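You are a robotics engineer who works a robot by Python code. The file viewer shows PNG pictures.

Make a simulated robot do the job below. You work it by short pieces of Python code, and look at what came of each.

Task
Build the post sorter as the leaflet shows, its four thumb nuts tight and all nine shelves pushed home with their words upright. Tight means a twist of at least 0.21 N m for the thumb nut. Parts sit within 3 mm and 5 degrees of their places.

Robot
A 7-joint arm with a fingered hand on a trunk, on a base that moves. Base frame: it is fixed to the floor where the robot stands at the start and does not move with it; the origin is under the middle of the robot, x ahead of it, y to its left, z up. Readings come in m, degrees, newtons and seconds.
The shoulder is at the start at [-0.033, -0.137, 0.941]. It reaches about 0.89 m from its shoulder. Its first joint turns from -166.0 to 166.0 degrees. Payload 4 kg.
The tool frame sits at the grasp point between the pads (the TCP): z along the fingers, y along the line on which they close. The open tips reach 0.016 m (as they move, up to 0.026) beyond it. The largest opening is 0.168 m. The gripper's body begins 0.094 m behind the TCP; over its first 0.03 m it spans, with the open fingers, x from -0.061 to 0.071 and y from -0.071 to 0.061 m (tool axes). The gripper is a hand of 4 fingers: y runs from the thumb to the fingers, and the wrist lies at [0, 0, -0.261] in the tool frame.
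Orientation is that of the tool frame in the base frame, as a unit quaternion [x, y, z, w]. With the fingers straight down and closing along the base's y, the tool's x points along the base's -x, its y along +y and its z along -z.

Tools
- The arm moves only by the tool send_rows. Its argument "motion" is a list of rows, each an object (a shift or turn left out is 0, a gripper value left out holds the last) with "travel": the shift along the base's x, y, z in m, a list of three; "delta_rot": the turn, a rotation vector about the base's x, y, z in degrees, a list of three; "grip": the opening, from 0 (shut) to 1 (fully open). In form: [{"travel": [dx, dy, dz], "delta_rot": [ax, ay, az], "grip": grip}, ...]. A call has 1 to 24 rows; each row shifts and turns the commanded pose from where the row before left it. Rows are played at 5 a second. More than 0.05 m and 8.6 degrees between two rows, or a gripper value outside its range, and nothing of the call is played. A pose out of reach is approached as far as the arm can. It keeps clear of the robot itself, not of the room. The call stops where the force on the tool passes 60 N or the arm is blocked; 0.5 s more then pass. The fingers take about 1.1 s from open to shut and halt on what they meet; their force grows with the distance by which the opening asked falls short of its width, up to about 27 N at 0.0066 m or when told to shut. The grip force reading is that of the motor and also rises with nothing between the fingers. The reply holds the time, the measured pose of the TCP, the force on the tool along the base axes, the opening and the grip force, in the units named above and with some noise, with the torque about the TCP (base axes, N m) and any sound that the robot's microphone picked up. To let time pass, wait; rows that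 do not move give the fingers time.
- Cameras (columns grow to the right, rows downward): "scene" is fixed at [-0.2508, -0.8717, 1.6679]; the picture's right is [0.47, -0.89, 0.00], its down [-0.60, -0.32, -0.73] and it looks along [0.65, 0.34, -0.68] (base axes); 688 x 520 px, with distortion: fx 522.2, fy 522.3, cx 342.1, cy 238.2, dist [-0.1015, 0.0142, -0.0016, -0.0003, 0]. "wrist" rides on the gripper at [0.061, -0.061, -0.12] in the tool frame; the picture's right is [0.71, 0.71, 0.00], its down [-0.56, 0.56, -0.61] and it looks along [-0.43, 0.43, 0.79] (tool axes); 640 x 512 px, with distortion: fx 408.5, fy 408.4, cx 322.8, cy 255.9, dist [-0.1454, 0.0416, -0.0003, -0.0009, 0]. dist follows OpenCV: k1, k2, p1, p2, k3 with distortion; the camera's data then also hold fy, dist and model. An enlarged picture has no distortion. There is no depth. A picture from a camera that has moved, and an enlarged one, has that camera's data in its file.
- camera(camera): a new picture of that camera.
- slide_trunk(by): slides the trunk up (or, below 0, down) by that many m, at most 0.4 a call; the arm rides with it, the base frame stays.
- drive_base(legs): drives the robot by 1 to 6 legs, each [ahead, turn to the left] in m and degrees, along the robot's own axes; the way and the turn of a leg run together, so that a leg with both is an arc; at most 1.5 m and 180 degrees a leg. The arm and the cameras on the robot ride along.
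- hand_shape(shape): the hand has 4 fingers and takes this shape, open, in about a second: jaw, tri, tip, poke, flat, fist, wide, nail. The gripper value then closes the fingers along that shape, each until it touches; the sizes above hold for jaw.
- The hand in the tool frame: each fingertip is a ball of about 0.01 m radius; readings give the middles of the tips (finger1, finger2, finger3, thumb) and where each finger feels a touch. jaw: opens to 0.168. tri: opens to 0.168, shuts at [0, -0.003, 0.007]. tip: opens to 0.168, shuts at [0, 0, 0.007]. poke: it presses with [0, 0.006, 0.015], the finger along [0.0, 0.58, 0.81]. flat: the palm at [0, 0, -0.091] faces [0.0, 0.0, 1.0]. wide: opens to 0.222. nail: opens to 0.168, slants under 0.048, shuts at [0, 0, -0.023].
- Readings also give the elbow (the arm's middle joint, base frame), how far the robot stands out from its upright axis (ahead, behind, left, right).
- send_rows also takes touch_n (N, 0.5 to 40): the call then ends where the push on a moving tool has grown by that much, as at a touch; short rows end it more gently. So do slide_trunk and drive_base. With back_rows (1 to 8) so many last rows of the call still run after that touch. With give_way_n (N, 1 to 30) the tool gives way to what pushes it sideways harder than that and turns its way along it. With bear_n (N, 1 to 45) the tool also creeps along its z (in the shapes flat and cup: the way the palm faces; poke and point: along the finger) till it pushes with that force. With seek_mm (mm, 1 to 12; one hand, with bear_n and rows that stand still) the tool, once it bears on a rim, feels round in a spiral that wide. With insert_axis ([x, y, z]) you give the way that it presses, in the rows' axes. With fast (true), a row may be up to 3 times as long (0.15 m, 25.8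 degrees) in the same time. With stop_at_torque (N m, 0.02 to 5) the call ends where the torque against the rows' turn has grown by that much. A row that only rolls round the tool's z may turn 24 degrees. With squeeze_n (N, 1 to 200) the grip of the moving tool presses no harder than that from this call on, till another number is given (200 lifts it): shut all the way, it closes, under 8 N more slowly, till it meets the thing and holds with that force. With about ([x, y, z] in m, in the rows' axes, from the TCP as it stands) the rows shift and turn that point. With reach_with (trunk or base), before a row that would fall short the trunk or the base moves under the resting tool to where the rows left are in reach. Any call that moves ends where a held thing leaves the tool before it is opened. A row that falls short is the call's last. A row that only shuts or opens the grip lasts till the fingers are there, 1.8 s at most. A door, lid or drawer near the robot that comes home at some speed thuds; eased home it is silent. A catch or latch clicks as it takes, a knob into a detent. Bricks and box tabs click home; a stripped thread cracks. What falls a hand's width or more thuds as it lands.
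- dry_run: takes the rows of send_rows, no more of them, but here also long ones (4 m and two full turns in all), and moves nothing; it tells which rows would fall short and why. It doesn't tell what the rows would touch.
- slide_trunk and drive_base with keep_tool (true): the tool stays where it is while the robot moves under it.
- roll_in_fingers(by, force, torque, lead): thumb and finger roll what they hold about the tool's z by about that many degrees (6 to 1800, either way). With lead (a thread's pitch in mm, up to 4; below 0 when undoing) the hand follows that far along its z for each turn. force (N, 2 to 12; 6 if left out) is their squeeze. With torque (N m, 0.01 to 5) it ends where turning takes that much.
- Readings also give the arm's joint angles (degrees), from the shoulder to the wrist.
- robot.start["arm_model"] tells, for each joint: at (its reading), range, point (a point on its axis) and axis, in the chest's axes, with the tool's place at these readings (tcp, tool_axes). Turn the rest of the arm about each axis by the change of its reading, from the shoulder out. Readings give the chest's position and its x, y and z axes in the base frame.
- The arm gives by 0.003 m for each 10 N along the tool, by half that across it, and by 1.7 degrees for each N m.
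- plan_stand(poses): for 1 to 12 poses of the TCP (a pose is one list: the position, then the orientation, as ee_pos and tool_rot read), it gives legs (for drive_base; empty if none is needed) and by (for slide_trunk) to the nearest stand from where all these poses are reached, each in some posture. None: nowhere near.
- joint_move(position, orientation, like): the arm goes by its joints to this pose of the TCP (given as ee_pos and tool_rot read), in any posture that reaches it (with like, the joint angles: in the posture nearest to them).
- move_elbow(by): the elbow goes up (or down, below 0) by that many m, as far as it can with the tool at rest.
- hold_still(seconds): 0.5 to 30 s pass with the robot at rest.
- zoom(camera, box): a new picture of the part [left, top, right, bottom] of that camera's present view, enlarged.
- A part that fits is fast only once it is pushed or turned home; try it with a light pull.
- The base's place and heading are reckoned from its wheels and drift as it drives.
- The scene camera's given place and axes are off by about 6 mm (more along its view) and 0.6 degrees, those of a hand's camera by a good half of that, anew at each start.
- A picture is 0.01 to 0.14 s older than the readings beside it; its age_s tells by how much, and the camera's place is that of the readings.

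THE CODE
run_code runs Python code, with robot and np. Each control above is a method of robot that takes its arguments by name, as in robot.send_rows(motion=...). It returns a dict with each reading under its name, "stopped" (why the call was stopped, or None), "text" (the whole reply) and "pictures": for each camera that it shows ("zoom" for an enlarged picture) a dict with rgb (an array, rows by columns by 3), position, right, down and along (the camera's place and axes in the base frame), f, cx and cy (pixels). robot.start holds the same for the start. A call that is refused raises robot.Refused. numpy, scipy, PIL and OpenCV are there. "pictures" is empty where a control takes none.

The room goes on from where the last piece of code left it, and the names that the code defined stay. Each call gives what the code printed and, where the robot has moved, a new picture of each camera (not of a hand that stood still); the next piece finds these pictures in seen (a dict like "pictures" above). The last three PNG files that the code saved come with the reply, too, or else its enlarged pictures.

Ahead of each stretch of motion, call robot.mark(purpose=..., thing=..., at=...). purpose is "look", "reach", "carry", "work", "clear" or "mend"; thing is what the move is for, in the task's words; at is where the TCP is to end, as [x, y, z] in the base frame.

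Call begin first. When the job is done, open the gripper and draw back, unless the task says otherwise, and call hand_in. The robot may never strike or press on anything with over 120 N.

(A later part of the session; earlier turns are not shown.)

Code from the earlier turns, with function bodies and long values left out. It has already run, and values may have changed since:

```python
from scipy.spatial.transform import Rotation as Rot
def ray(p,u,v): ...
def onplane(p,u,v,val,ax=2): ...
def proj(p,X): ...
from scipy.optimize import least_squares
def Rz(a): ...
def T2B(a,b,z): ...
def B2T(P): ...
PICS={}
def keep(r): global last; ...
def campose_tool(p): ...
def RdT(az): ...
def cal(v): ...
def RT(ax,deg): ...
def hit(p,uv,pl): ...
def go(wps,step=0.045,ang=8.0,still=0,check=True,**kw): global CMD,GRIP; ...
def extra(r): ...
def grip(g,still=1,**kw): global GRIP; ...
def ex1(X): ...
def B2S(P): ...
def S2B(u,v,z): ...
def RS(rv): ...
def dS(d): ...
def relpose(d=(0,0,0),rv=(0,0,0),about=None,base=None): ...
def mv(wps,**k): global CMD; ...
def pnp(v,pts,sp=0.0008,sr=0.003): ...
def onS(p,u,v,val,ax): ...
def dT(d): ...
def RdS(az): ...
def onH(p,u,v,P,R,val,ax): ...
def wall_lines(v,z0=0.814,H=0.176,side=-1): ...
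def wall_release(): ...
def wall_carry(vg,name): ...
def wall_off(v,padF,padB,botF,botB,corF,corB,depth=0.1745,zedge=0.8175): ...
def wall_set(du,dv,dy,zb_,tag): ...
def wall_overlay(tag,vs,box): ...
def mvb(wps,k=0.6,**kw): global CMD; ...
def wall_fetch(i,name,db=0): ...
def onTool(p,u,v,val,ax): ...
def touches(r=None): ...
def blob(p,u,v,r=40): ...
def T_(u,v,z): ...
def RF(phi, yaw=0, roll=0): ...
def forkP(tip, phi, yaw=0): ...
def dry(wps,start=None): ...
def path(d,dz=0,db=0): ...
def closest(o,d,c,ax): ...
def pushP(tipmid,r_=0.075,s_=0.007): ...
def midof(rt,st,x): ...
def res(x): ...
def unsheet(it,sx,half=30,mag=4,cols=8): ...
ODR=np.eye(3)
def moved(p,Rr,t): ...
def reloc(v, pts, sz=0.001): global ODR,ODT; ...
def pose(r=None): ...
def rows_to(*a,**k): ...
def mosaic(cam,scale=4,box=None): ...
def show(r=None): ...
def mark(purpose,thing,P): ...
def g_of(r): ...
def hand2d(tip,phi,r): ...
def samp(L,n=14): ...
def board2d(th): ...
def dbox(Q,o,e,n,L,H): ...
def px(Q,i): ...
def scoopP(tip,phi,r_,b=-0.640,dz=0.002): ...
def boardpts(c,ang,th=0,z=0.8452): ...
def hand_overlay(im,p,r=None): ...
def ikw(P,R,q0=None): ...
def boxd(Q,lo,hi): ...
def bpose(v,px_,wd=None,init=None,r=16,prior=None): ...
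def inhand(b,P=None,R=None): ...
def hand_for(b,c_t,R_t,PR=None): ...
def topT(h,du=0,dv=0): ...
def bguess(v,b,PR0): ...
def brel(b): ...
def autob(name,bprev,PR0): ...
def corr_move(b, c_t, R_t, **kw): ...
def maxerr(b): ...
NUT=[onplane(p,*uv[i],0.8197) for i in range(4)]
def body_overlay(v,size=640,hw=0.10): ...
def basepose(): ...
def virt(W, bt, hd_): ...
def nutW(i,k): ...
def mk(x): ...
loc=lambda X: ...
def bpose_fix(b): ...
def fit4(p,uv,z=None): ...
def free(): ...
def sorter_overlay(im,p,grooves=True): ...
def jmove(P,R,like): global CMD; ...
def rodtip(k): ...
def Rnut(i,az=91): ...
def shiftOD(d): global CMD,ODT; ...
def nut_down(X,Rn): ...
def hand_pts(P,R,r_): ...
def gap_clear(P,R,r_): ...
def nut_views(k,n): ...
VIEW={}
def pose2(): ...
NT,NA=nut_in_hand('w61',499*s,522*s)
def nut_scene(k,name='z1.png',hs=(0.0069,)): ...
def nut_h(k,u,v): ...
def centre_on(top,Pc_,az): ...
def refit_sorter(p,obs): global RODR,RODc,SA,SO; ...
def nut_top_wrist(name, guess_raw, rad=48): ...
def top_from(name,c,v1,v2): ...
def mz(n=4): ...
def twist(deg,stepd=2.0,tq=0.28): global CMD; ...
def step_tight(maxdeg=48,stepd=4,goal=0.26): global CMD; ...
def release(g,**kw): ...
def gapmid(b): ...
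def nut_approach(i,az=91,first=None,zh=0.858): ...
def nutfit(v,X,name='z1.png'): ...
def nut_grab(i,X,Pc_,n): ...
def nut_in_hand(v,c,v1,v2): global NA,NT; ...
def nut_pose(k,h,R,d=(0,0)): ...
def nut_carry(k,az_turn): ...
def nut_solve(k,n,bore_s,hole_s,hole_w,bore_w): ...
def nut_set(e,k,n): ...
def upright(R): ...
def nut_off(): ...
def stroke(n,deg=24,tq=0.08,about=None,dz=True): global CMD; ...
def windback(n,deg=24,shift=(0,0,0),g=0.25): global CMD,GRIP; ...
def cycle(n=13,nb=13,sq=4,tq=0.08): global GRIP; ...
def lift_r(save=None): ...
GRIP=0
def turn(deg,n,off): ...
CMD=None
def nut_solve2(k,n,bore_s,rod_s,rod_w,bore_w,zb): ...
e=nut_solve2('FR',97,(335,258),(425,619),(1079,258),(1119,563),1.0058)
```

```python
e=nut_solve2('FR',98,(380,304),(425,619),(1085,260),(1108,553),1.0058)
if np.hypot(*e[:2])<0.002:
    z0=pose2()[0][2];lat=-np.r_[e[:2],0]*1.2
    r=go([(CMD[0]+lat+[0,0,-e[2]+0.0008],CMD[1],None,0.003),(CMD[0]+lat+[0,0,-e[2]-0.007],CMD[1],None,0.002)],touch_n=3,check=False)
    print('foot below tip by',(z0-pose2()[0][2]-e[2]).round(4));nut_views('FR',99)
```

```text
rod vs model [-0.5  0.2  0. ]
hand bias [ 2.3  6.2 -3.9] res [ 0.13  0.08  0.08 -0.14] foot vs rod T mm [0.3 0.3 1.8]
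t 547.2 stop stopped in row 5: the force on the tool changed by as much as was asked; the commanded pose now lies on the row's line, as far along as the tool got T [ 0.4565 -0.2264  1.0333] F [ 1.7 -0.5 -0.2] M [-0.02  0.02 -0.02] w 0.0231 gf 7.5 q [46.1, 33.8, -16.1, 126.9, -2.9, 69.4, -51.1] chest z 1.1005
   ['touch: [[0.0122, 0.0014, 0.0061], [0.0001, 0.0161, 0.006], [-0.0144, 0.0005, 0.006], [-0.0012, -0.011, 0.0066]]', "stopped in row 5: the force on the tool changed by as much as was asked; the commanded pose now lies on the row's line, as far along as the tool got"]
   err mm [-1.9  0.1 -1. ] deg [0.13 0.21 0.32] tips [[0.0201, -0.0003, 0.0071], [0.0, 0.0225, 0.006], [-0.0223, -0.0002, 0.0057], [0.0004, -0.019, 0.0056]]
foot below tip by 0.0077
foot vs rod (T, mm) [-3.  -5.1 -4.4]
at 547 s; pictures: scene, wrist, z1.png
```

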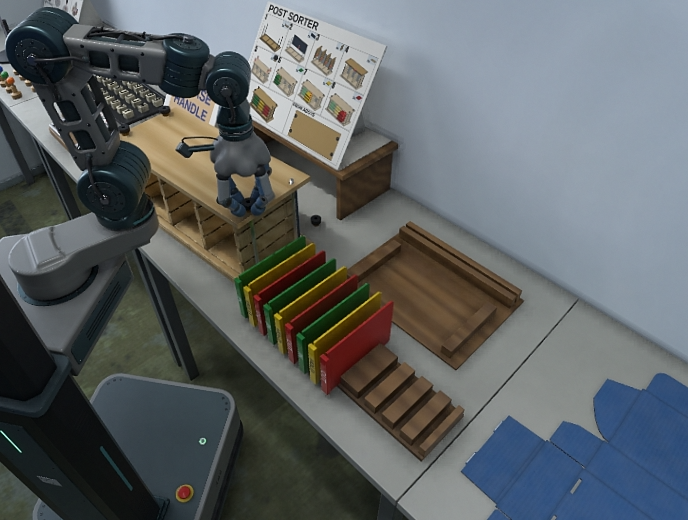

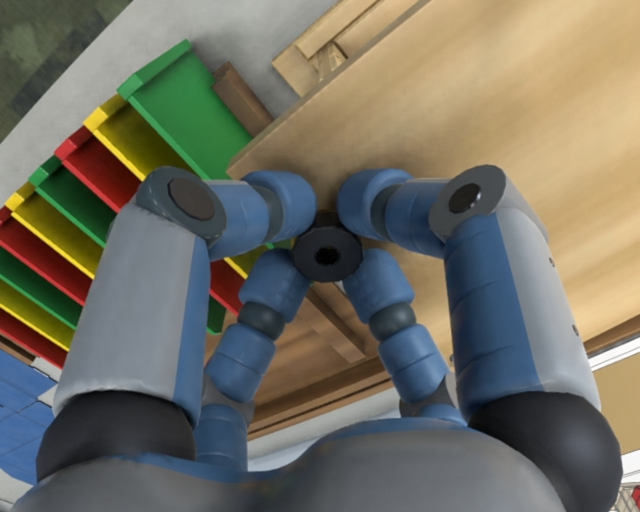

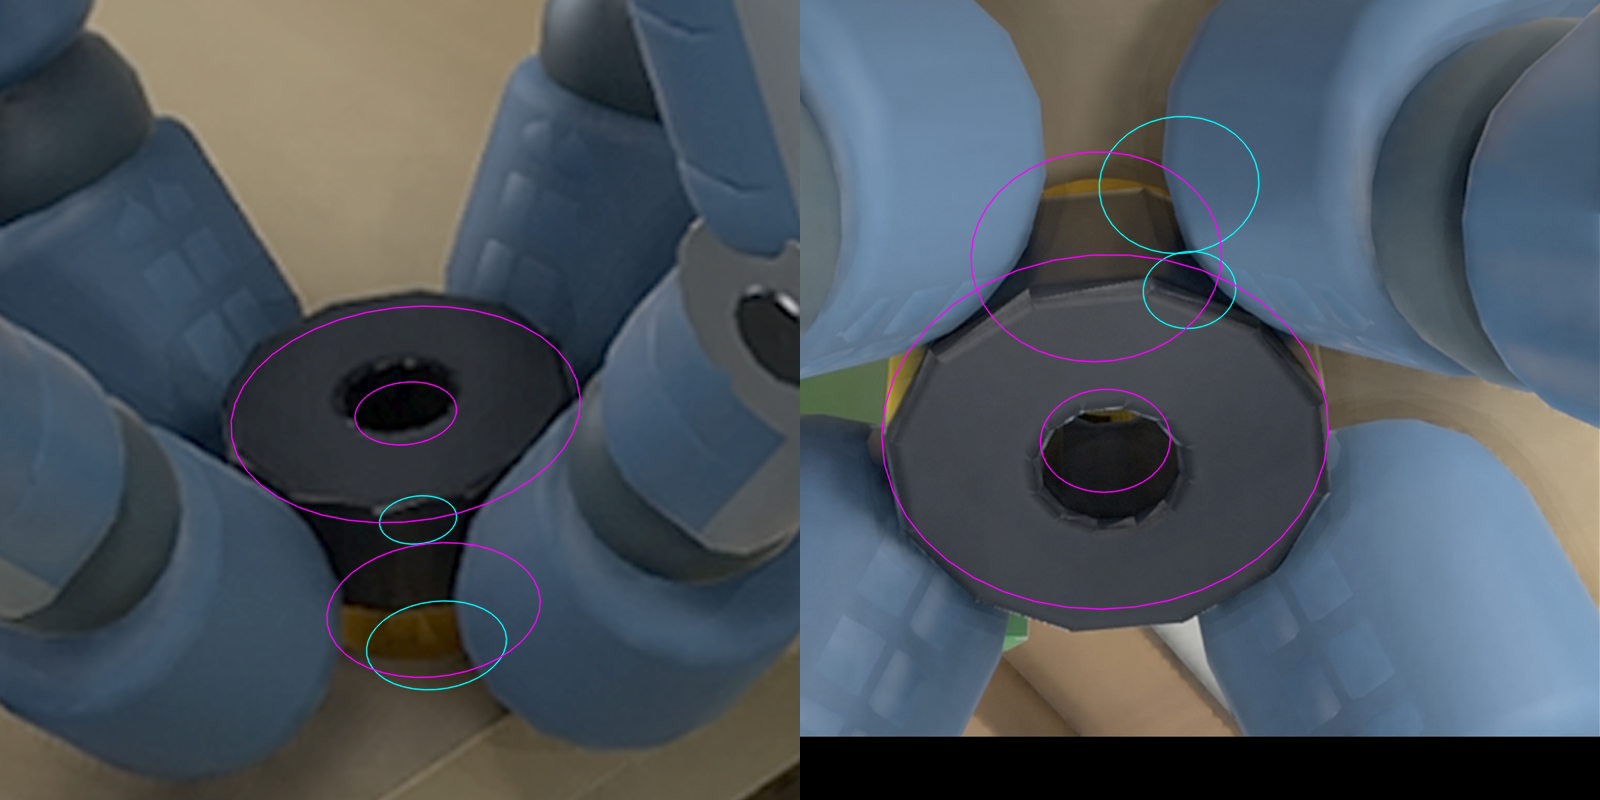

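```python
def stroke(n,deg=24,tq=0.08,about=None,dz=True,**kw):
    global CMD
    j0=last['joint angles'][6];R=Rot.from_quat(last['tool_rot']).as_matrix()
    if about is not None: kw['about']=(R@about).tolist()
    try:
        r=keep(robot.send_rows(motion=[dict(delta_rot=[0,0,-deg],travel=[0,0,-0.00125*deg/360 if dz else 0])]*n,stop_at_torque=tq,**kw))
    except robot.Refused as ex:
        print('refused',ex);r=keep(robot.send_rows(motion=[dict(delta_rot=(R[:,2]*deg*0.999).tolist(),travel=[0,0,-0.00125*deg/360 if dz else 0])]*n,stop_at_torque=tq,**kw))
    CMD=None;show(r);extra(r);print('   j7 turned',round(r['joint angles'][6]-j0,1),r['fingertips']);return r
mark('work','thumb nut',pose()[0]-[0,0,0.0056])
r=stroke(8,about=nut_off(),squeeze_n=5)
print(B2T(pose()[1][:,2]))
im=nut_scene('FR','z2.png')
```

```text
t 549.5 stop None T [ 0.4607 -0.2288  1.0325] F [-0.2 -2.7 -0.4] M [-0.01 -0.03  0.02] w 0.0232 gf 4.1 q [23.1, 62.7, -4.8, 116.2, 1.9, 68.4, 130.8] chest z 1.1005
   ['touch: [[0.0127, -0.0005, 0.0071], [0.0013, 0.0158, 0.0063], [-0.0141, 0.0015, 0.0055], [-0.0015, -0.011, 0.0072]]']
   j7 turned 181.9 [[0.0212, 0.0001, 0.0066], [0.0, 0.0225, 0.006], [-0.0223, -0.0002, 0.0057], [-0.0002, -0.019, 0.007]]
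[-0.0072 -0.0096 -0.9999]
at 549 s; pictures: scene, wrist, z2.png
```

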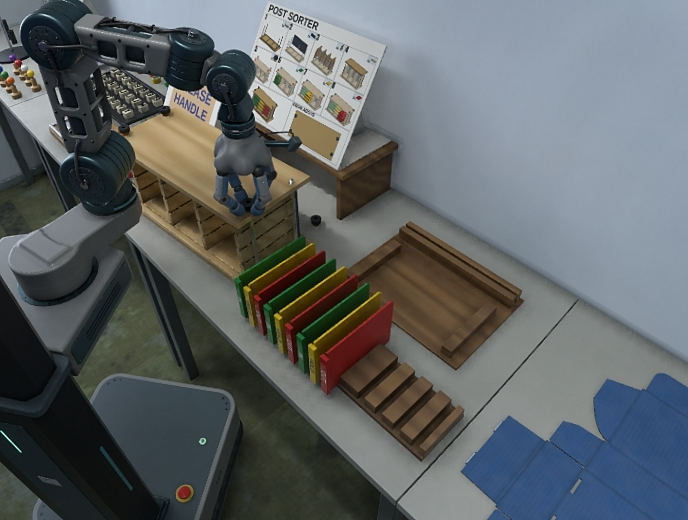

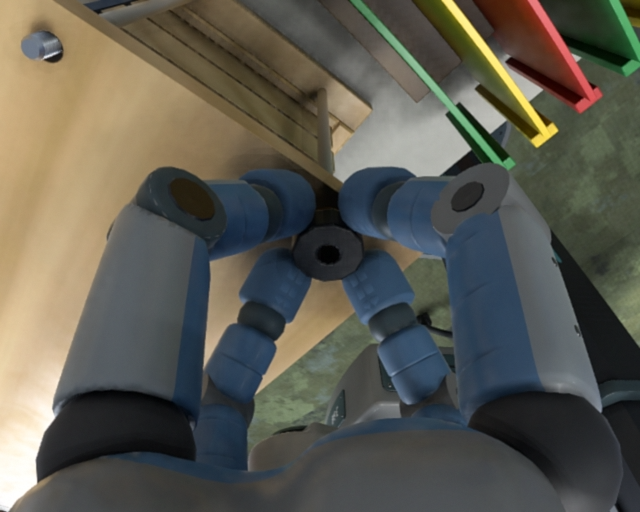

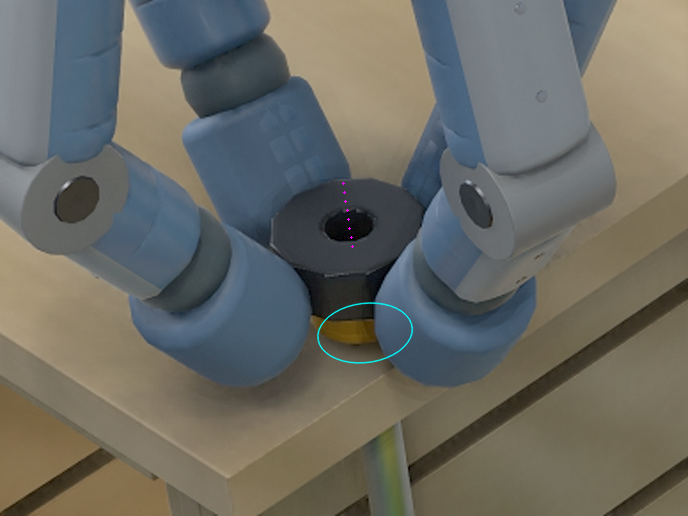

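```python
nut_h('FR',348,225)
P,R=pose();sh=(R@nut_off()+ODR@np.array(last['contact_force'])*0.00015)*[1,1,0]
r=windback(12,shift=sh)
for n,nb in ((13,13),(13,13),(13,13)):
    if r is None or r['stopped'] or not free(): break
    r=cycle(n,nb)
im=nut_scene('FR','z2.png');print('lift',lift_r())
```

```text
top above rod tip 0.0116, foot above board 0.0047, off axis 0.0001
t 553.4 stop None T [ 0.4585 -0.2268  1.0334] F [-1.3  0.3  0.3] M [-0.04 -0.01 -0.03] w 0.0418 gf 0.1 q [60.0, 8.1, -18.3, 128.9, 0.2, 70.3, -138.3] chest z 1.1003
off [ 0.0005 -0.0016  0.    ] gf 4.0 F [1.0, 0.2, 0.3] [[0.0132, 0.0013, 0.0073], [-0.0008, 0.0121, 0.0071], [-0.0146, -0.0006, 0.0075], [0.0007, -0.015, 0.0066]]
t 557.8 stop None T [ 0.4576 -0.2275  1.0315] F [ 1.   0.6 -0.3] M [-0.01 -0.01  0.02] w 0.0254 gf 3.5 q [21.5, 64.9, -3.9, 115.4, 2.6, 68.8, 153.7] chest z 1.1003
   ['touch: [[0.0137, 0.0008, 0.0074], [-0.0002, 0.0119, 0.0063], [-0.0143, -0.0006, 0.0075], [0.0009, -0.0143, 0.0063]]']
   j7 turned 291.7 [[0.0209, -0.0006, 0.0063], [-0.0004, 0.02, 0.0061], [-0.0206, 0.0002, 0.0063], [0.0002, -0.0239, 0.0055]]
shift [ 0.0018 -0.0009  0.    ]
t 562.1 stop None T [ 0.4589 -0.2287  1.0301] F [-0.4 -0.3  0.3] M [0.01 0.   0.01] w 0.0416 gf 0.1 q [59.7, 9.5, -17.8, 128.9, -0.5, 69.8, -138.7] chest z 1.1004
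off [-0.0003  0.0009  0.    ] gf 3.6 F [0.5, -2.2, 0.2] [[0.013, -0.0006, 0.0055], [0.001, 0.0147, 0.0065], [-0.0139, 0.0011, 0.0075], [-0.0004, -0.0133, 0.008]]
t 566.3 stop None T [ 0.4605 -0.229   1.029 ] F [ 0.1 -1.7 -0.2] M [-0.02 -0.01  0.03] w 0.0201 gf 4.1 q [21.3, 65.3, -3.2, 115.1, 1.6, 68.4, 154.2] chest z 1.1004
   ['touch: [[0.0127, -0.0009, 0.0072], [0.0009, 0.015, 0.0065], [-0.014, 0.0013, 0.0061], [-0.0004, -0.0121, 0.0079]]']
   j7 turned 292.6 [[0.0213, -0.0001, 0.0066], [0.0001, 0.0221, 0.0074], [-0.0216, -0.0001, 0.0069], [0.0007, -0.0203, 0.0078]]
shift [-0.0007  0.0003  0.    ]
t 570.5 stop None T [ 0.4597 -0.228   1.0294] F [-0.1 -0.8  0.1] M [-0.   -0.02  0.04] w 0.0415 gf 0.0 q [59.0, 10.3, -17.5, 129.0, 0.0, 69.4, -139.3] chest z 1.1005
off [0.001  0.0009 0.    ] gf 4.3 F [-0.5, -0.6, 0.8] [[0.0141, 0.0015, 0.0061], [-0.0003, 0.0136, 0.0067], [-0.0144, 0.0001, 0.0065], [0.001, -0.0136, 0.0078]]
t 575.0 stop None T [ 0.46   -0.2279  1.0279] F [-1.7 -2.2 -0.5] M [-0.03  0.02  0.06] w 0.0234 gf 3.9 q [20.9, 65.3, -2.9, 115.1, 2.3, 68.2, 154.3] chest z 1.1005
   ['touch: [[0.0146, 0.0006, 0.0057], [0.0019, 0.0145, 0.0069], [-0.0133, 0.0023, 0.0053], [0.0008, -0.013, 0.007]]']
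   j7 turned 293.3 [[0.0221, -0.0004, 0.0073], [0.0, 0.0222, 0.0068], [-0.0202, -0.0014, 0.006], [-0.0002, -0.0204, 0.0071]]
shift [-0.0015 -0.0008  0.    ]
t 579.3 stop None T [ 0.4603 -0.2265  1.0303] F [-0.2 -0.5 -0.7] M [-0.02 -0.02 -0.01] w 0.0423 gf 0.0 q [58.2, 11.3, -17.7, 129.1, 0.1, 69.6, -139.7] chest z 1.1004
lift 0.001
at 579 s; pictures: scene, wrist, z2.png
```

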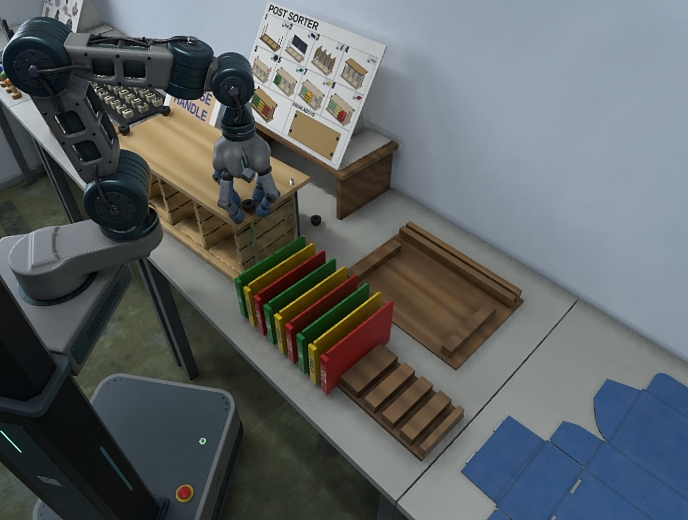

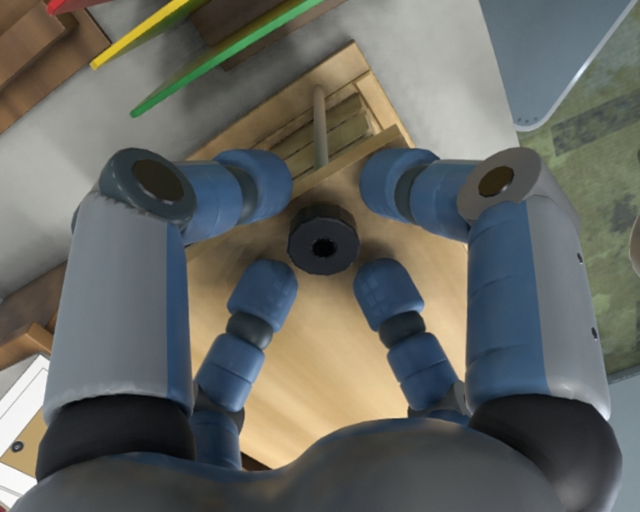

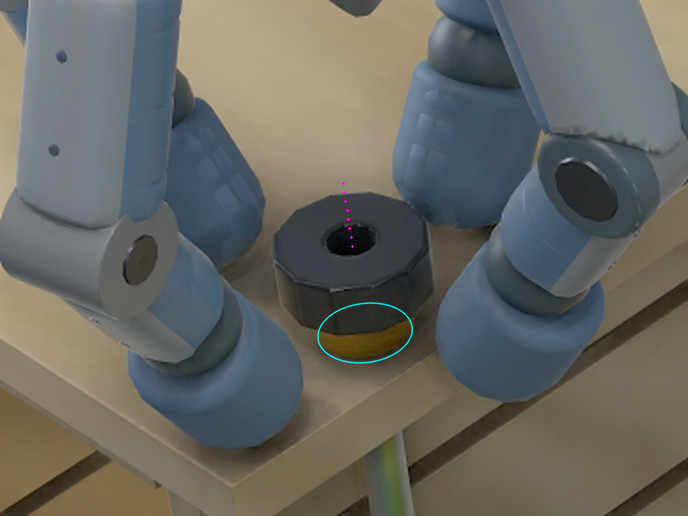

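```python
nut_h('FR',350,239)
r=cycle(13,10,sq=5,tq=0.1)
im=nut_scene('FR','z2.png');print('lift',lift_r())
```

```text
top above rod tip 0.0084, foot above board 0.0015, off axis 0.0001
off [-0.0006 -0.0024  0.    ] gf 3.3 F [-0.4, 0.0, 0.7] [[0.0136, -0.0001, 0.0066], [-0.0013, 0.0114, 0.0065], [-0.0132, -0.0013, 0.0059], [0.0009, -0.0146, 0.0073]]
t 584.1 stop stopped in row 13: the torque grew by the amount asked; the commanded pose is now the measured one T [ 0.4575 -0.2286  1.0273] F [0.3 0.3 0.3] M [ 0.01 -0.03  0.11] w 0.0267 gf 4.4 q [20.9, 66.1, -3.3, 115.6, 1.6, 68.1, 153.5] chest z 1.1004
   ['touch: [[0.0142, -0.0004, 0.0064], [-0.0008, 0.0116, 0.006], [-0.0142, -0.0011, 0.006], [0.0013, -0.016, 0.0062]]', 'stopped in row 13: the torque grew by the amount asked; the commanded pose is now the measured one']
   j7 turned 293.0 [[0.0207, 0.0004, 0.0067], [0.0009, 0.0212, 0.0061], [-0.0204, -0.0006, 0.0059], [0.0003, -0.0234, 0.0057]]
lift -0.0002
at 584 s; pictures: scene, wrist, z2.png
```

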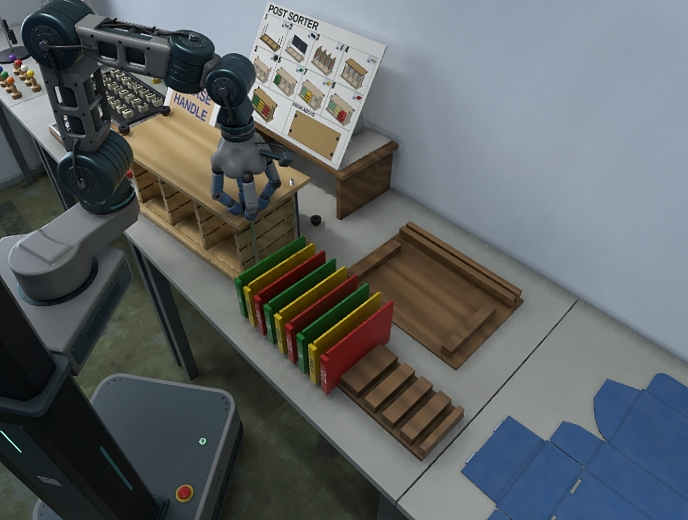

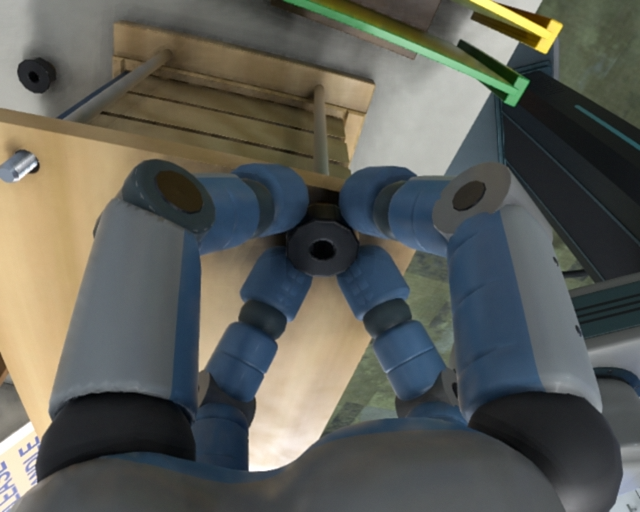

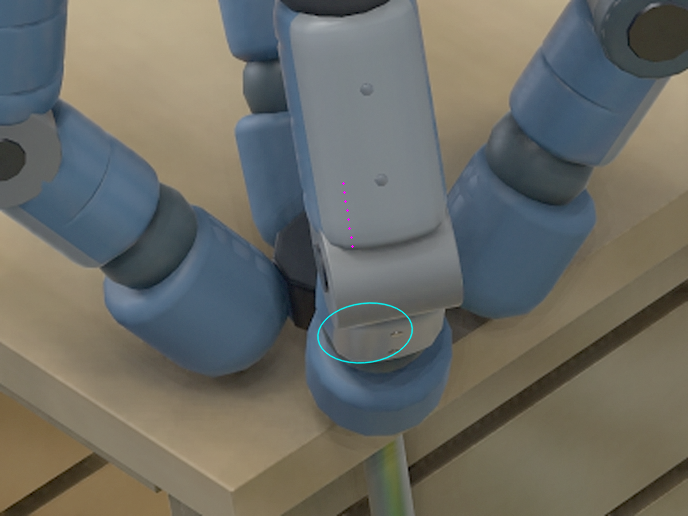

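```python
def tighten(goal=0.30,maxdeg=170,first=30):
    global CMD,GRIP
    r=keep(robot.send_rows(motion=[{'grip':0.0}],squeeze_n=200));GRIP=0;off=nut_off();tot=0;M=0;out=[]
    print('off',off.round(4),r['contact_force'],r['grip_force'])
    while tot<maxdeg and last['joint angles'][6]<160:
        deg=first if tot==0 else float(np.clip((goal+0.02-M)/0.005,4,30));n=int(np.ceil(deg/5))
        R=Rot.from_quat(last['tool_rot']).as_matrix()
        r=keep(robot.send_rows(motion=[dict(delta_rot=[0,0,-deg/n],travel=[0,0,-0.00125*deg/360/n])]*n,about=(R@off).tolist(),stop_at_torque=max(0.42-max(M,0),0.1)));tot+=deg;M=r['torque'][2]
        out.append((round(tot),M,r['joint angles'][6],round(float(np.hypot(*r['contact_force'][:2])),1),r['stopped']));extra(r) if 'sound' in r['text'] else None
        if M>=goal or r['stopped']: break
    CMD=None;print(out);show(r);extra(r);return M
P,R=pose();sh=(R@nut_off()+ODR@np.array(last['contact_force'])*0.00015)*[1,1,0]
r=windback(9,shift=sh)
if r is not None and free(): tighten()
print('lift',lift_r())
```

```text
t 587.5 stop None T [ 0.4596 -0.2277  1.0281] F [ 0.1 -0.5 -0.3] M [-0.01  0.02 -0.01] w 0.0431 gf 0.1 q [42.2, 39.3, -14.4, 126.5, -2.3, 67.6, -53.3] chest z 1.1004
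off [-0.001 -0.     0.   ] [0.3, -0.9, 0.0] 21.0
[(30, 0.21, -25.7, 3.2, None), (52, 0.3, -5.4, 0.7, None)]
t 592.5 stop None T [ 0.4595 -0.2274  1.0274] F [-0.4 -0.6 -0.9] M [-0.03 -0.02  0.3 ] w 0.0245 gf 27.3 q [35.3, 48.3, -11.5, 124.0, -0.7, 67.0, -5.4] chest z 1.1004
   ['touch: [[0.0133, 0.0014, 0.006], [-0.0001, 0.0143, 0.0063], [-0.014, -0.0009, 0.0066], [0.0012, -0.0145, 0.0054]]']
lift -0.0002
at 593 s; pictures: scene, wrist, 1706_zoom.png
```

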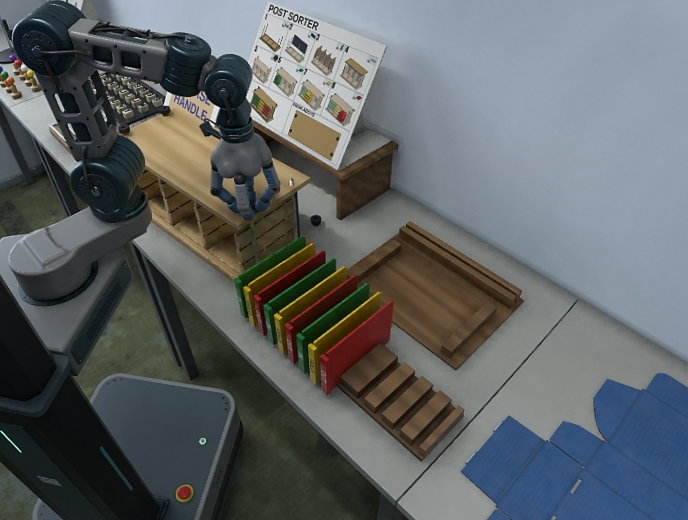

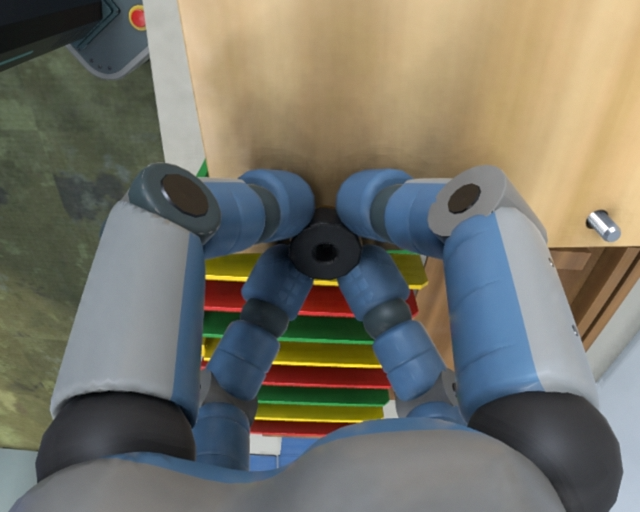

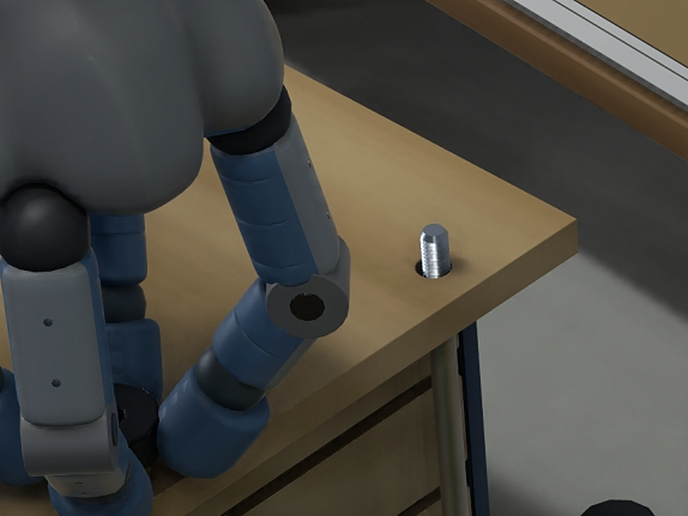

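```python
ab=B2T(NUT[3])[:2];print(ab,gapmid(ab[1]))
def best_a(z,lean,b=ab[1],r_=0.033):
    R=RT([0,1,0],-lean)@RdT(91);c=[(min(gap_clear(T2B(a,b,z),R,r_).values()),a) for a in np.arange(0.665,0.70,0.001)];return max(c)
for z,l in ((1.03,0),(1.0,0),(0.97,0.5),(0.94,1),(0.91,1.5),(0.88,2),(0.858,2),(0.82,2)): print(z,best_a(z,l))
```

```text
[ 0.6839 -0.1686] 0.6787387041442956
1.03 (np.float64(0.0462), np.float64(0.6990000000000001))
1.0 (np.float64(0.0326), np.float64(0.6990000000000001))
0.97 (np.float64(0.0143), np.float64(0.6940000000000001))
0.94 (np.float64(0.0069), np.float64(0.687))
0.91 (np.float64(0.0025), np.float64(0.678))
0.88 (np.float64(0.0014), np.float64(0.681))
0.858 (np.float64(0.0077), np.float64(0.681))
0.82 (np.float64(0.0088), np.float64(0.677))
at 593 s; pictures: none, as the robot has not moved
```

```python
for z,l,r_ in ((0.97,0.5,0.018),(0.94,1,0.018),(0.925,1,0.018),(0.91,1,0.018),(0.895,1,0.018),(0.88,1,0.018),(0.87,1.5,0.024),(0.858,2,0.033),(0.84,2,0.033),(0.82,2,0.033)): print(z,best_a(z,l,r_=r_))
for z,l,r_ in ((0.925,0,0.018),(0.91,0,0.018),(0.895,0,0.018),(0.88,0,0.018),(0.87,0,0.024),(0.858,0,0.033),(0.84,0,0.033),(0.82,0,0.033)): print(z,best_a(z,l,r_=r_))
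for l in (0,1,2,3,4): print(l,gap_clear(T2B(0.684,ab[1],0.82),RT([0,1,0],-l)@RdT(91),0.033))
```

```text
0.97 (np.float64(0.0227), np.float64(0.6950000000000001))
0.94 (np.float64(0.0146), np.float64(0.687))
0.925 (np.float64(0.0115), np.float64(0.682))
0.91 (np.float64(0.0056), np.float64(0.682))
0.895 (np.float64(0.0049), np.float64(0.683))
0.88 (np.float64(0.0054), np.float64(0.683))
0.87 (np.float64(0.0046), np.float64(0.683))
0.858 (np.float64(0.0077), np.float64(0.681))
0.84 (np.float64(0.0085), np.float64(0.677))
0.82 (np.float64(0.0088), np.float64(0.677))
0.925 (np.float64(0.0116), np.float64(0.681))
0.91 (np.float64(0.0062), np.float64(0.681))
0.895 (np.float64(0.0054), np.float64(0.681))
0.88 (np.float64(0.0064), np.float64(0.682))
0.87 (np.float64(0.0054), np.float64(0.681))
0.858 (np.float64(0.0086), np.float64(0.678))
0.84 (np.float64(0.0089), np.float64(0.673))
0.82 (np.float64(0.0089), np.float64(0.673))
0 {'slab': np.float64(0.0), 'top': np.float64(0.0225), 'panel': np.float64(0.0199)}
1 {'slab': np.float64(0.0), 'top': np.float64(0.0191), 'panel': np.float64(0.0179)}
2 {'slab': np.float64(0.0021), 'top': np.float64(0.0157), 'panel': np.float64(0.0159)}
3 {'slab': np.float64(0.0037), 'top': np.float64(0.0124), 'panel': np.float64(0.0139)}
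4 {'slab': np.float64(0.0056), 'top': np.float64(0.009), 'panel': np.float64(0.012)}
at 593 s; pictures: none, as the robot has not moved
```

```python
mark('clear','thumb nut',pose()[0]+[0,0,0.035])
assert release(0.27)
P,R=pose()
r=mv([(P+[0,0,0.035],R,None,0.018)],touch_n=6)
assert not r['stopped']
b=ab[1];Rl=lambda l:RT([0,1,0],-l)@RdT(91)
mark('reach','thumb nut',np.r_[NUT[3][:2],0.8215])
r=go([(T2B(0.66,b,1.062),Rl(0),g_of(0.018)),(T2B(0.688,b,1.02),Rl(0),None),(T2B(0.685,b,0.94),Rl(1),None),(T2B(0.6825,b,0.91),Rl(1),None,0.03),(T2B(0.6825,b,0.875),Rl(1),None,0.02),(T2B(0.68,b,0.855),Rl(2),g_of(0.033),0.01)],step=0.04,still=1)
PICS['w100']=mosaic('wrist',4,(250,130,400,310));nutfit('w100',np.r_[NUT[3][:2],0.8197])
```

```text
t 594.7 stop None T [ 0.4595 -0.2275  1.0275] F [-0.   0.1 -0.6] M [ 0.01 -0.02  0.02] w 0.0451 gf 0.0 q [35.2, 48.4, -11.5, 123.9, -0.7, 67.0, -4.8] chest z 1.1004
   ['mean force: [-0.3, 0.3, -0.5]']
   tips [[0.0321, -0.0004, 0.0073], [-0.0003, 0.0327, 0.0057], [-0.0325, -0.0008, 0.0057], [0.0004, -0.0318, 0.007]]
free True
t 596.5 stop None T [ 0.459  -0.2304  1.0644] F [-0.5  0.4  0.9] M [0. 0. 0.] w 0.0451 gf 0.0 q [35.9, 47.7, -13.0, 118.0, -1.0, 74.6, -4.6] chest z 1.1004
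   err mm [-0.5 -2.9  1.9] deg [0. 0. 0.] tips [[0.0321, -0.0004, 0.0073], [-0.0003, 0.0327, 0.0057], [-0.0325, -0.0008, 0.0057], [0.0004, -0.0318, 0.007]]
t 600.5 stop None T [ 0.6795 -0.1696  0.854 ] F [0.2 0.8 0.3] M [ 0.02 -0.02  0.01] w 0.0455 gf 0.1 q [26.6, 32.2, 38.3, 94.9, -1.5, 44.7, 22.8] chest z 1.1004
   err mm [-0.5 -1.  -1. ] deg [ 0.13 -0.36 -0.04] tips [[0.0321, -0.0004, 0.0073], [0.0011, 0.0317, 0.0074], [-0.0317, -0.0001, 0.0077], [0.0004, -0.0318, 0.007]]
at 601 s; pictures: scene, wrist, z1.png
```

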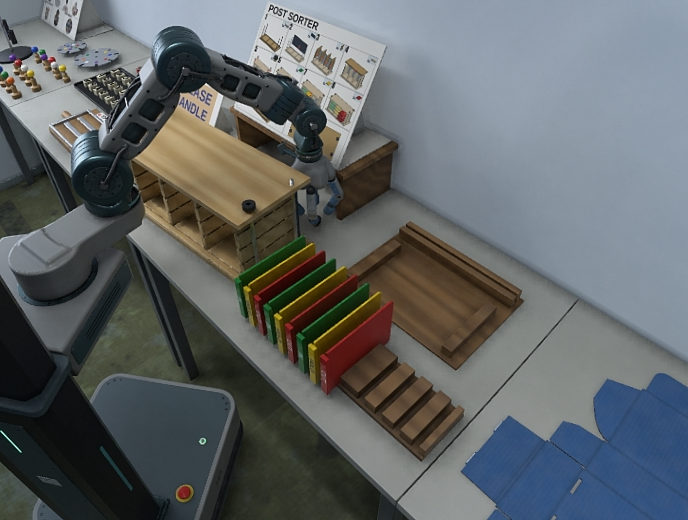

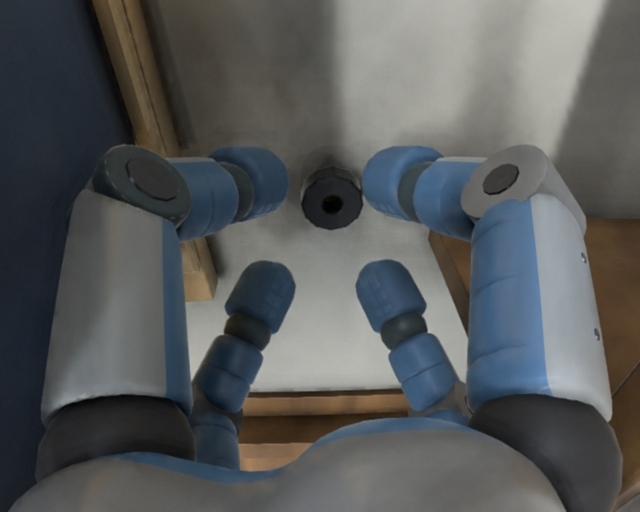

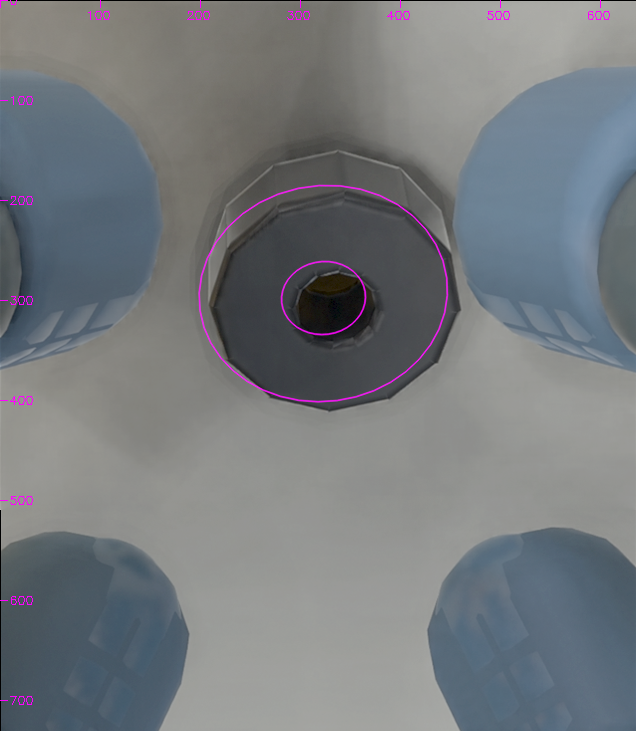

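```python
top,Pc_=top_from('w100',(336,307),(212,307),(460,310))
X=onplane(cal('w100'),336,307,0.8197);print(B2T(X))
nut_grab(3,X+dT([-0.0025,0,0]),Pc_,101)
```

```text
range 0.1779 top [ 0.6854 -0.1701  0.819 ] in tool [0.0013 0.0031 0.0364]
[ 0.6854 -0.1697  0.8197]
{'slab': np.float64(0.0038), 'top': np.float64(0.014), 'panel': np.float64(0.0138)}
t 602.4 stop None T [ 0.6808 -0.1714  0.8222] F [ 1.  -0.4 -0.1] M [ 0.01 -0.02  0.01] w 0.0462 gf 0.0 q [26.8, 31.7, 43.1, 94.0, -1.0, 41.0, 22.8] chest z 1.1004
   err mm [-1.1 -1.4  1.6] deg [ 0.05 -0.   -0.29] tips [[0.0321, -0.0004, 0.0073], [0.0011, 0.0317, 0.0074], [-0.0317, -0.0001, 0.0077], [0.0004, -0.0318, 0.007]]
  tips T [[0.7032, -0.1482, 0.8157], [0.7046, -0.1928, 0.8156], [0.6589, -0.1941, 0.8137], [0.6586, -0.1489, 0.8144]]
centre brightness 19.037407407407407
t 603.9 stop None T [ 0.6811 -0.1713  0.8217] F [-0.2  0.5 -0.9] M [-0.01  0.01 -0.02] w 0.023 gf 6.9 q [26.8, 31.6, 43.1, 93.9, -1.0, 41.0, 22.8] chest z 1.1004
   ['mean force: [0.14, -0.16, 0.21]', 'touch: [[0.0138, 0.0004, 0.0069], [0.0, 0.0132, 0.0062], [-0.0128, 0.0001, 0.0059], [-0.0003, -0.0147, 0.0064]]']
   tips [[0.021, -0.0003, 0.0068], [-0.0004, 0.0197, 0.0065], [-0.0202, -0.0004, 0.0058], [0.0002, -0.0211, 0.0069]]
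  tips T [[0.6958, -0.1561, 0.8154], [0.6952, -0.1854, 0.8157], [0.667, -0.1855, 0.8154], [0.6664, -0.1565, 0.8143]]
  touch [[0.0138, 0.0004, 0.0069], [0.0, 0.0132, 0.0062], [-0.0128, 0.0001, 0.0059], [-0.0003, -0.0147, 0.0064]]
  touch T [[0.6913, -0.1617, 0.8152], [0.6908, -0.1806, 0.8158], [0.6725, -0.1806, 0.8155], [0.6706, -0.1613, 0.8149]]
at 604 s; pictures: scene, wrist, z1.png
```

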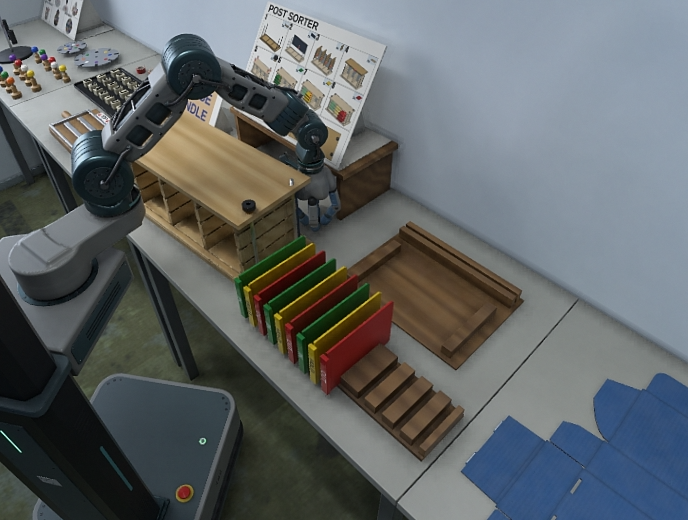

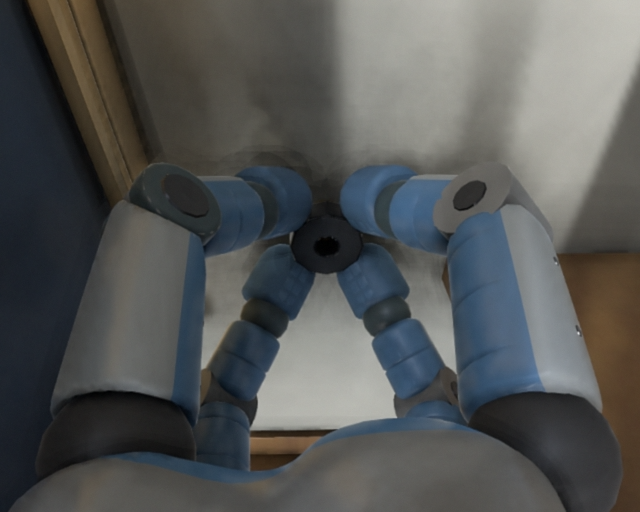

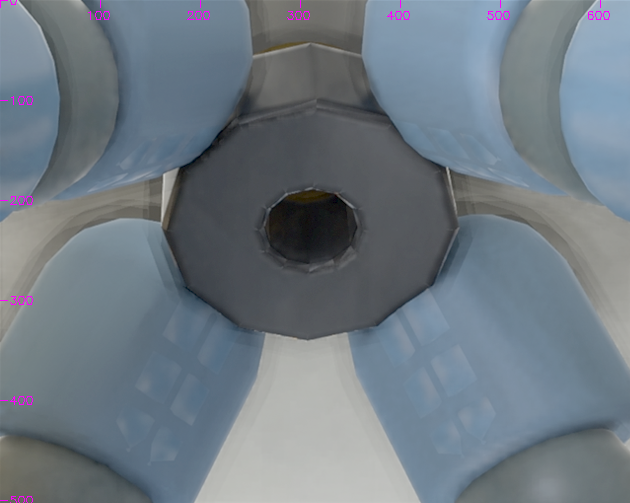

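```python
nut_in_hand('w101',(311,226),(164,226),(458,230))
BIAS=dT([0.003,0.0055,-0.0035])
P,R=pose();b=B2T(P)[1];R2=Rz(54)@R
print([gap_clear(T2B(a,b,z),R,0.021) for a,z in ((0.68,0.86),(0.683,0.88),(0.683,0.895),(0.683,0.91),(0.686,0.94))])
mark('carry','thumb nut',nut_pose('BR',-0.005,R2))
r=mv([(P+dT([-0.001,0,0.012]),R,None,0.007),(T2B(0.681,b,0.86),R,None,0.025),(T2B(0.6835,b,0.88),R,None,0.025),(T2B(0.6835,b,0.915),R,None),(T2B(0.688,b,1.03),R,None),(T2B(0.66,b-0.012,1.068),Rz(15)@R,None),(nut_pose('BR',0.02,R2),R2,None),(nut_pose('BR',0.005,R2),R2,None,0.008)],still=2)
nut_views('BR',102)
```

```text
range 0.149 top [ 0.6833 -0.1693  0.8183] in tool [ 0.001  -0.0004  0.0033]
foot in tool [ 0.0009 -0.0013  0.0223] [ 0.025  0.026 -0.999]
[{'slab': np.float64(0.0117), 'top': np.float64(0.0061), 'panel': np.float64(0.0117)}, {'slab': np.float64(0.0055), 'top': np.float64(0.0032), 'panel': np.float64(0.015)}, {'slab': np.float64(0.004), 'top': np.float64(0.0035), 'panel': np.float64(0.0153)}, {'slab': np.float64(0.0041), 'top': np.float64(0.0043), 'panel': np.float64(0.0214)}, {'slab': np.float64(0.0146), 'top': np.float64(0.0113), 'panel': np.float64(0.0271)}]
t 608.4 stop None T [ 0.5809 -0.2173  1.0472] F [0.  0.2 0.4] M [ 0.02  0.02 -0.01] w 0.0228 gf 9.6 q [38.3, 30.7, 5.8, 101.5, -6.5, 72.3, -36.0] chest z 1.1004
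   ['mean force: [-0.18, -0.39, -0.38]', 'touch: [[0.0138, 0.0005, 0.006], [-0.0004, 0.0134, 0.0067], [-0.0127, 0.0001, 0.0055], [-0.0003, -0.0138, 0.0074]]']
   err mm [1.5 1.9 0.6] deg [-0.09 -0.05 -0.22] tips [[0.0215, -0.0009, 0.0061], [-0.0004, 0.0197, 0.0065], [-0.0202, -0.0004, 0.0058], [-0.0005, -0.0215, 0.0063]]
foot vs rod (T, mm) [-1.4 -3.7  9.1]
at 608 s; pictures: scene, wrist, z1.png
```

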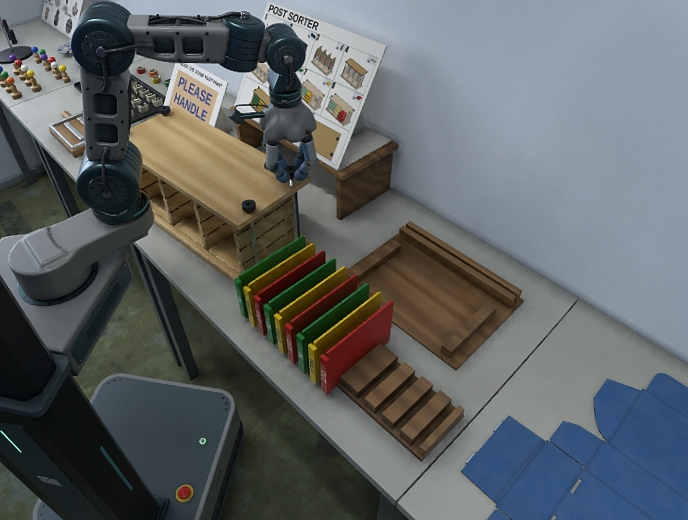

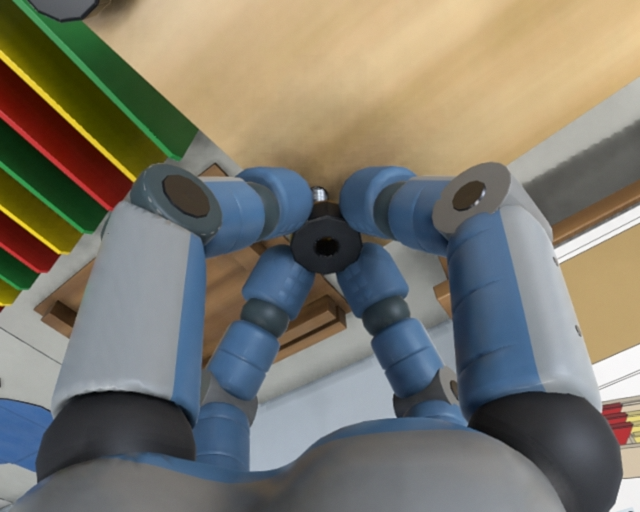

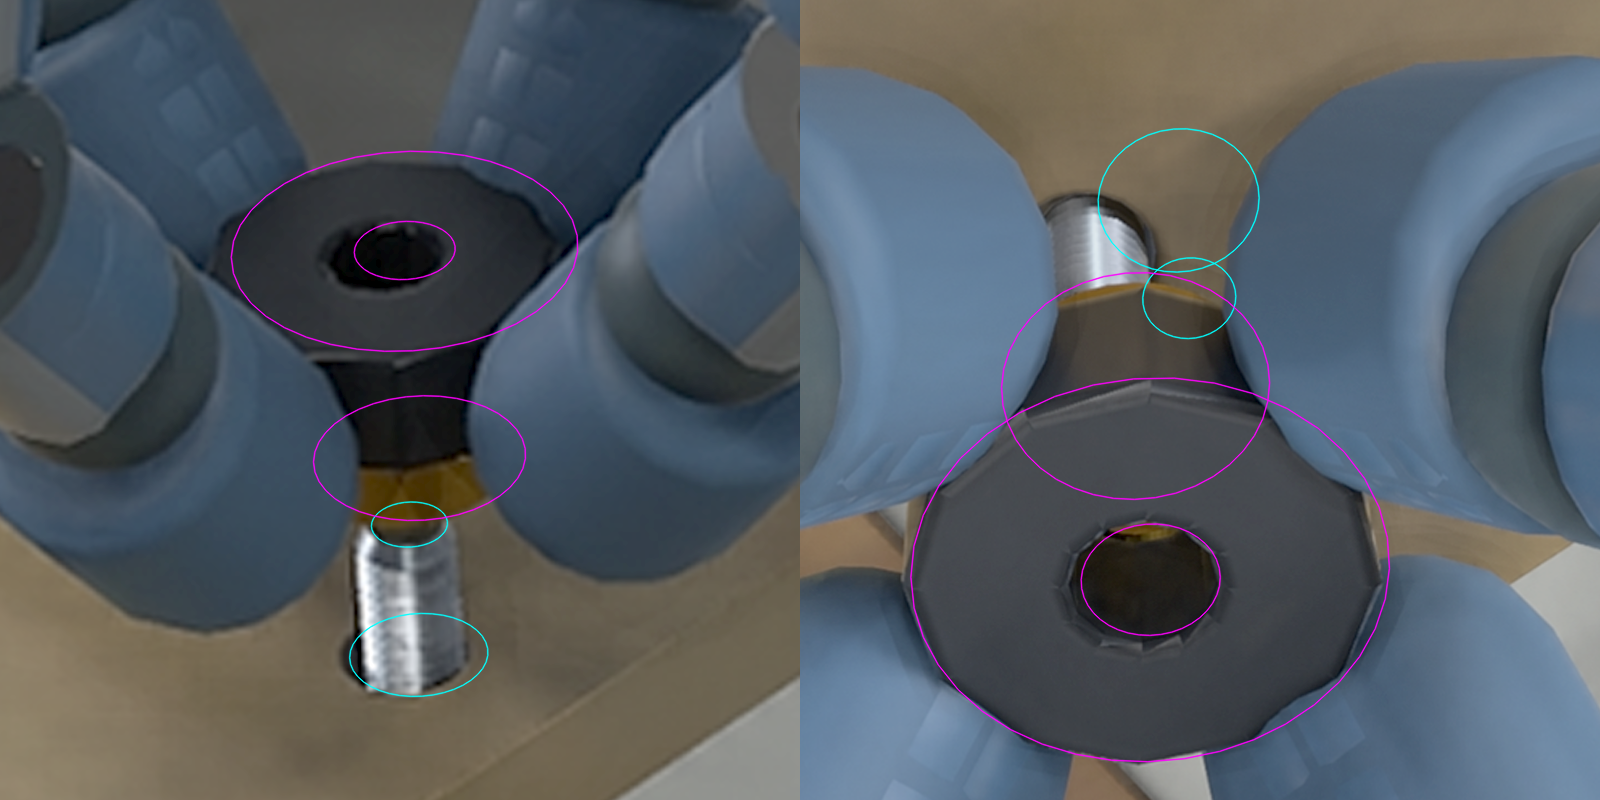

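```python
e=nut_solve2('BR',102,(387,259),(413,662),(1088,249),(1143,586),1.003)
r=go([(CMD[0]-np.r_[e[:2],0]*1.1-[0,0,e[2]-0.002],CMD[1],None,0.003)],touch_n=3,check=False,still=1)
nut_views('BR',103)
```

```text
rod vs model [-1.  -0.5  0. ]
hand bias [ 1.5  5.4 -3.7] res [ 0.06 -0.07 -0.05 -0.  ] foot vs rod T mm [1.4 1.4 5. ]
t 609.5 stop None T [ 0.5785 -0.2201  1.0419] F [-0.4  0.7  0.7] M [-0.01 -0.03  0.  ] w 0.0225 gf 10.5 q [38.5, 30.9, 5.9, 102.2, -6.2, 71.6, -36.6] chest z 1.1004
   ['touch: [[0.0137, -0.0002, 0.0059], [0.0003, 0.013, 0.0074], [-0.0124, -0.0005, 0.0061], [-0.0003, -0.0141, 0.0062]]']
   err mm [ 0.6  0.7 -1.7] deg [-0.09 -0.05 -0.22] tips [[0.0215, -0.0009, 0.0061], [-0.0004, 0.0197, 0.0065], [-0.0202, -0.0004, 0.0058], [-0.0001, -0.0213, 0.0069]]
foot vs rod (T, mm) [-3.9 -6.4  3.8]
at 609 s; pictures: scene, wrist, z1.png
```

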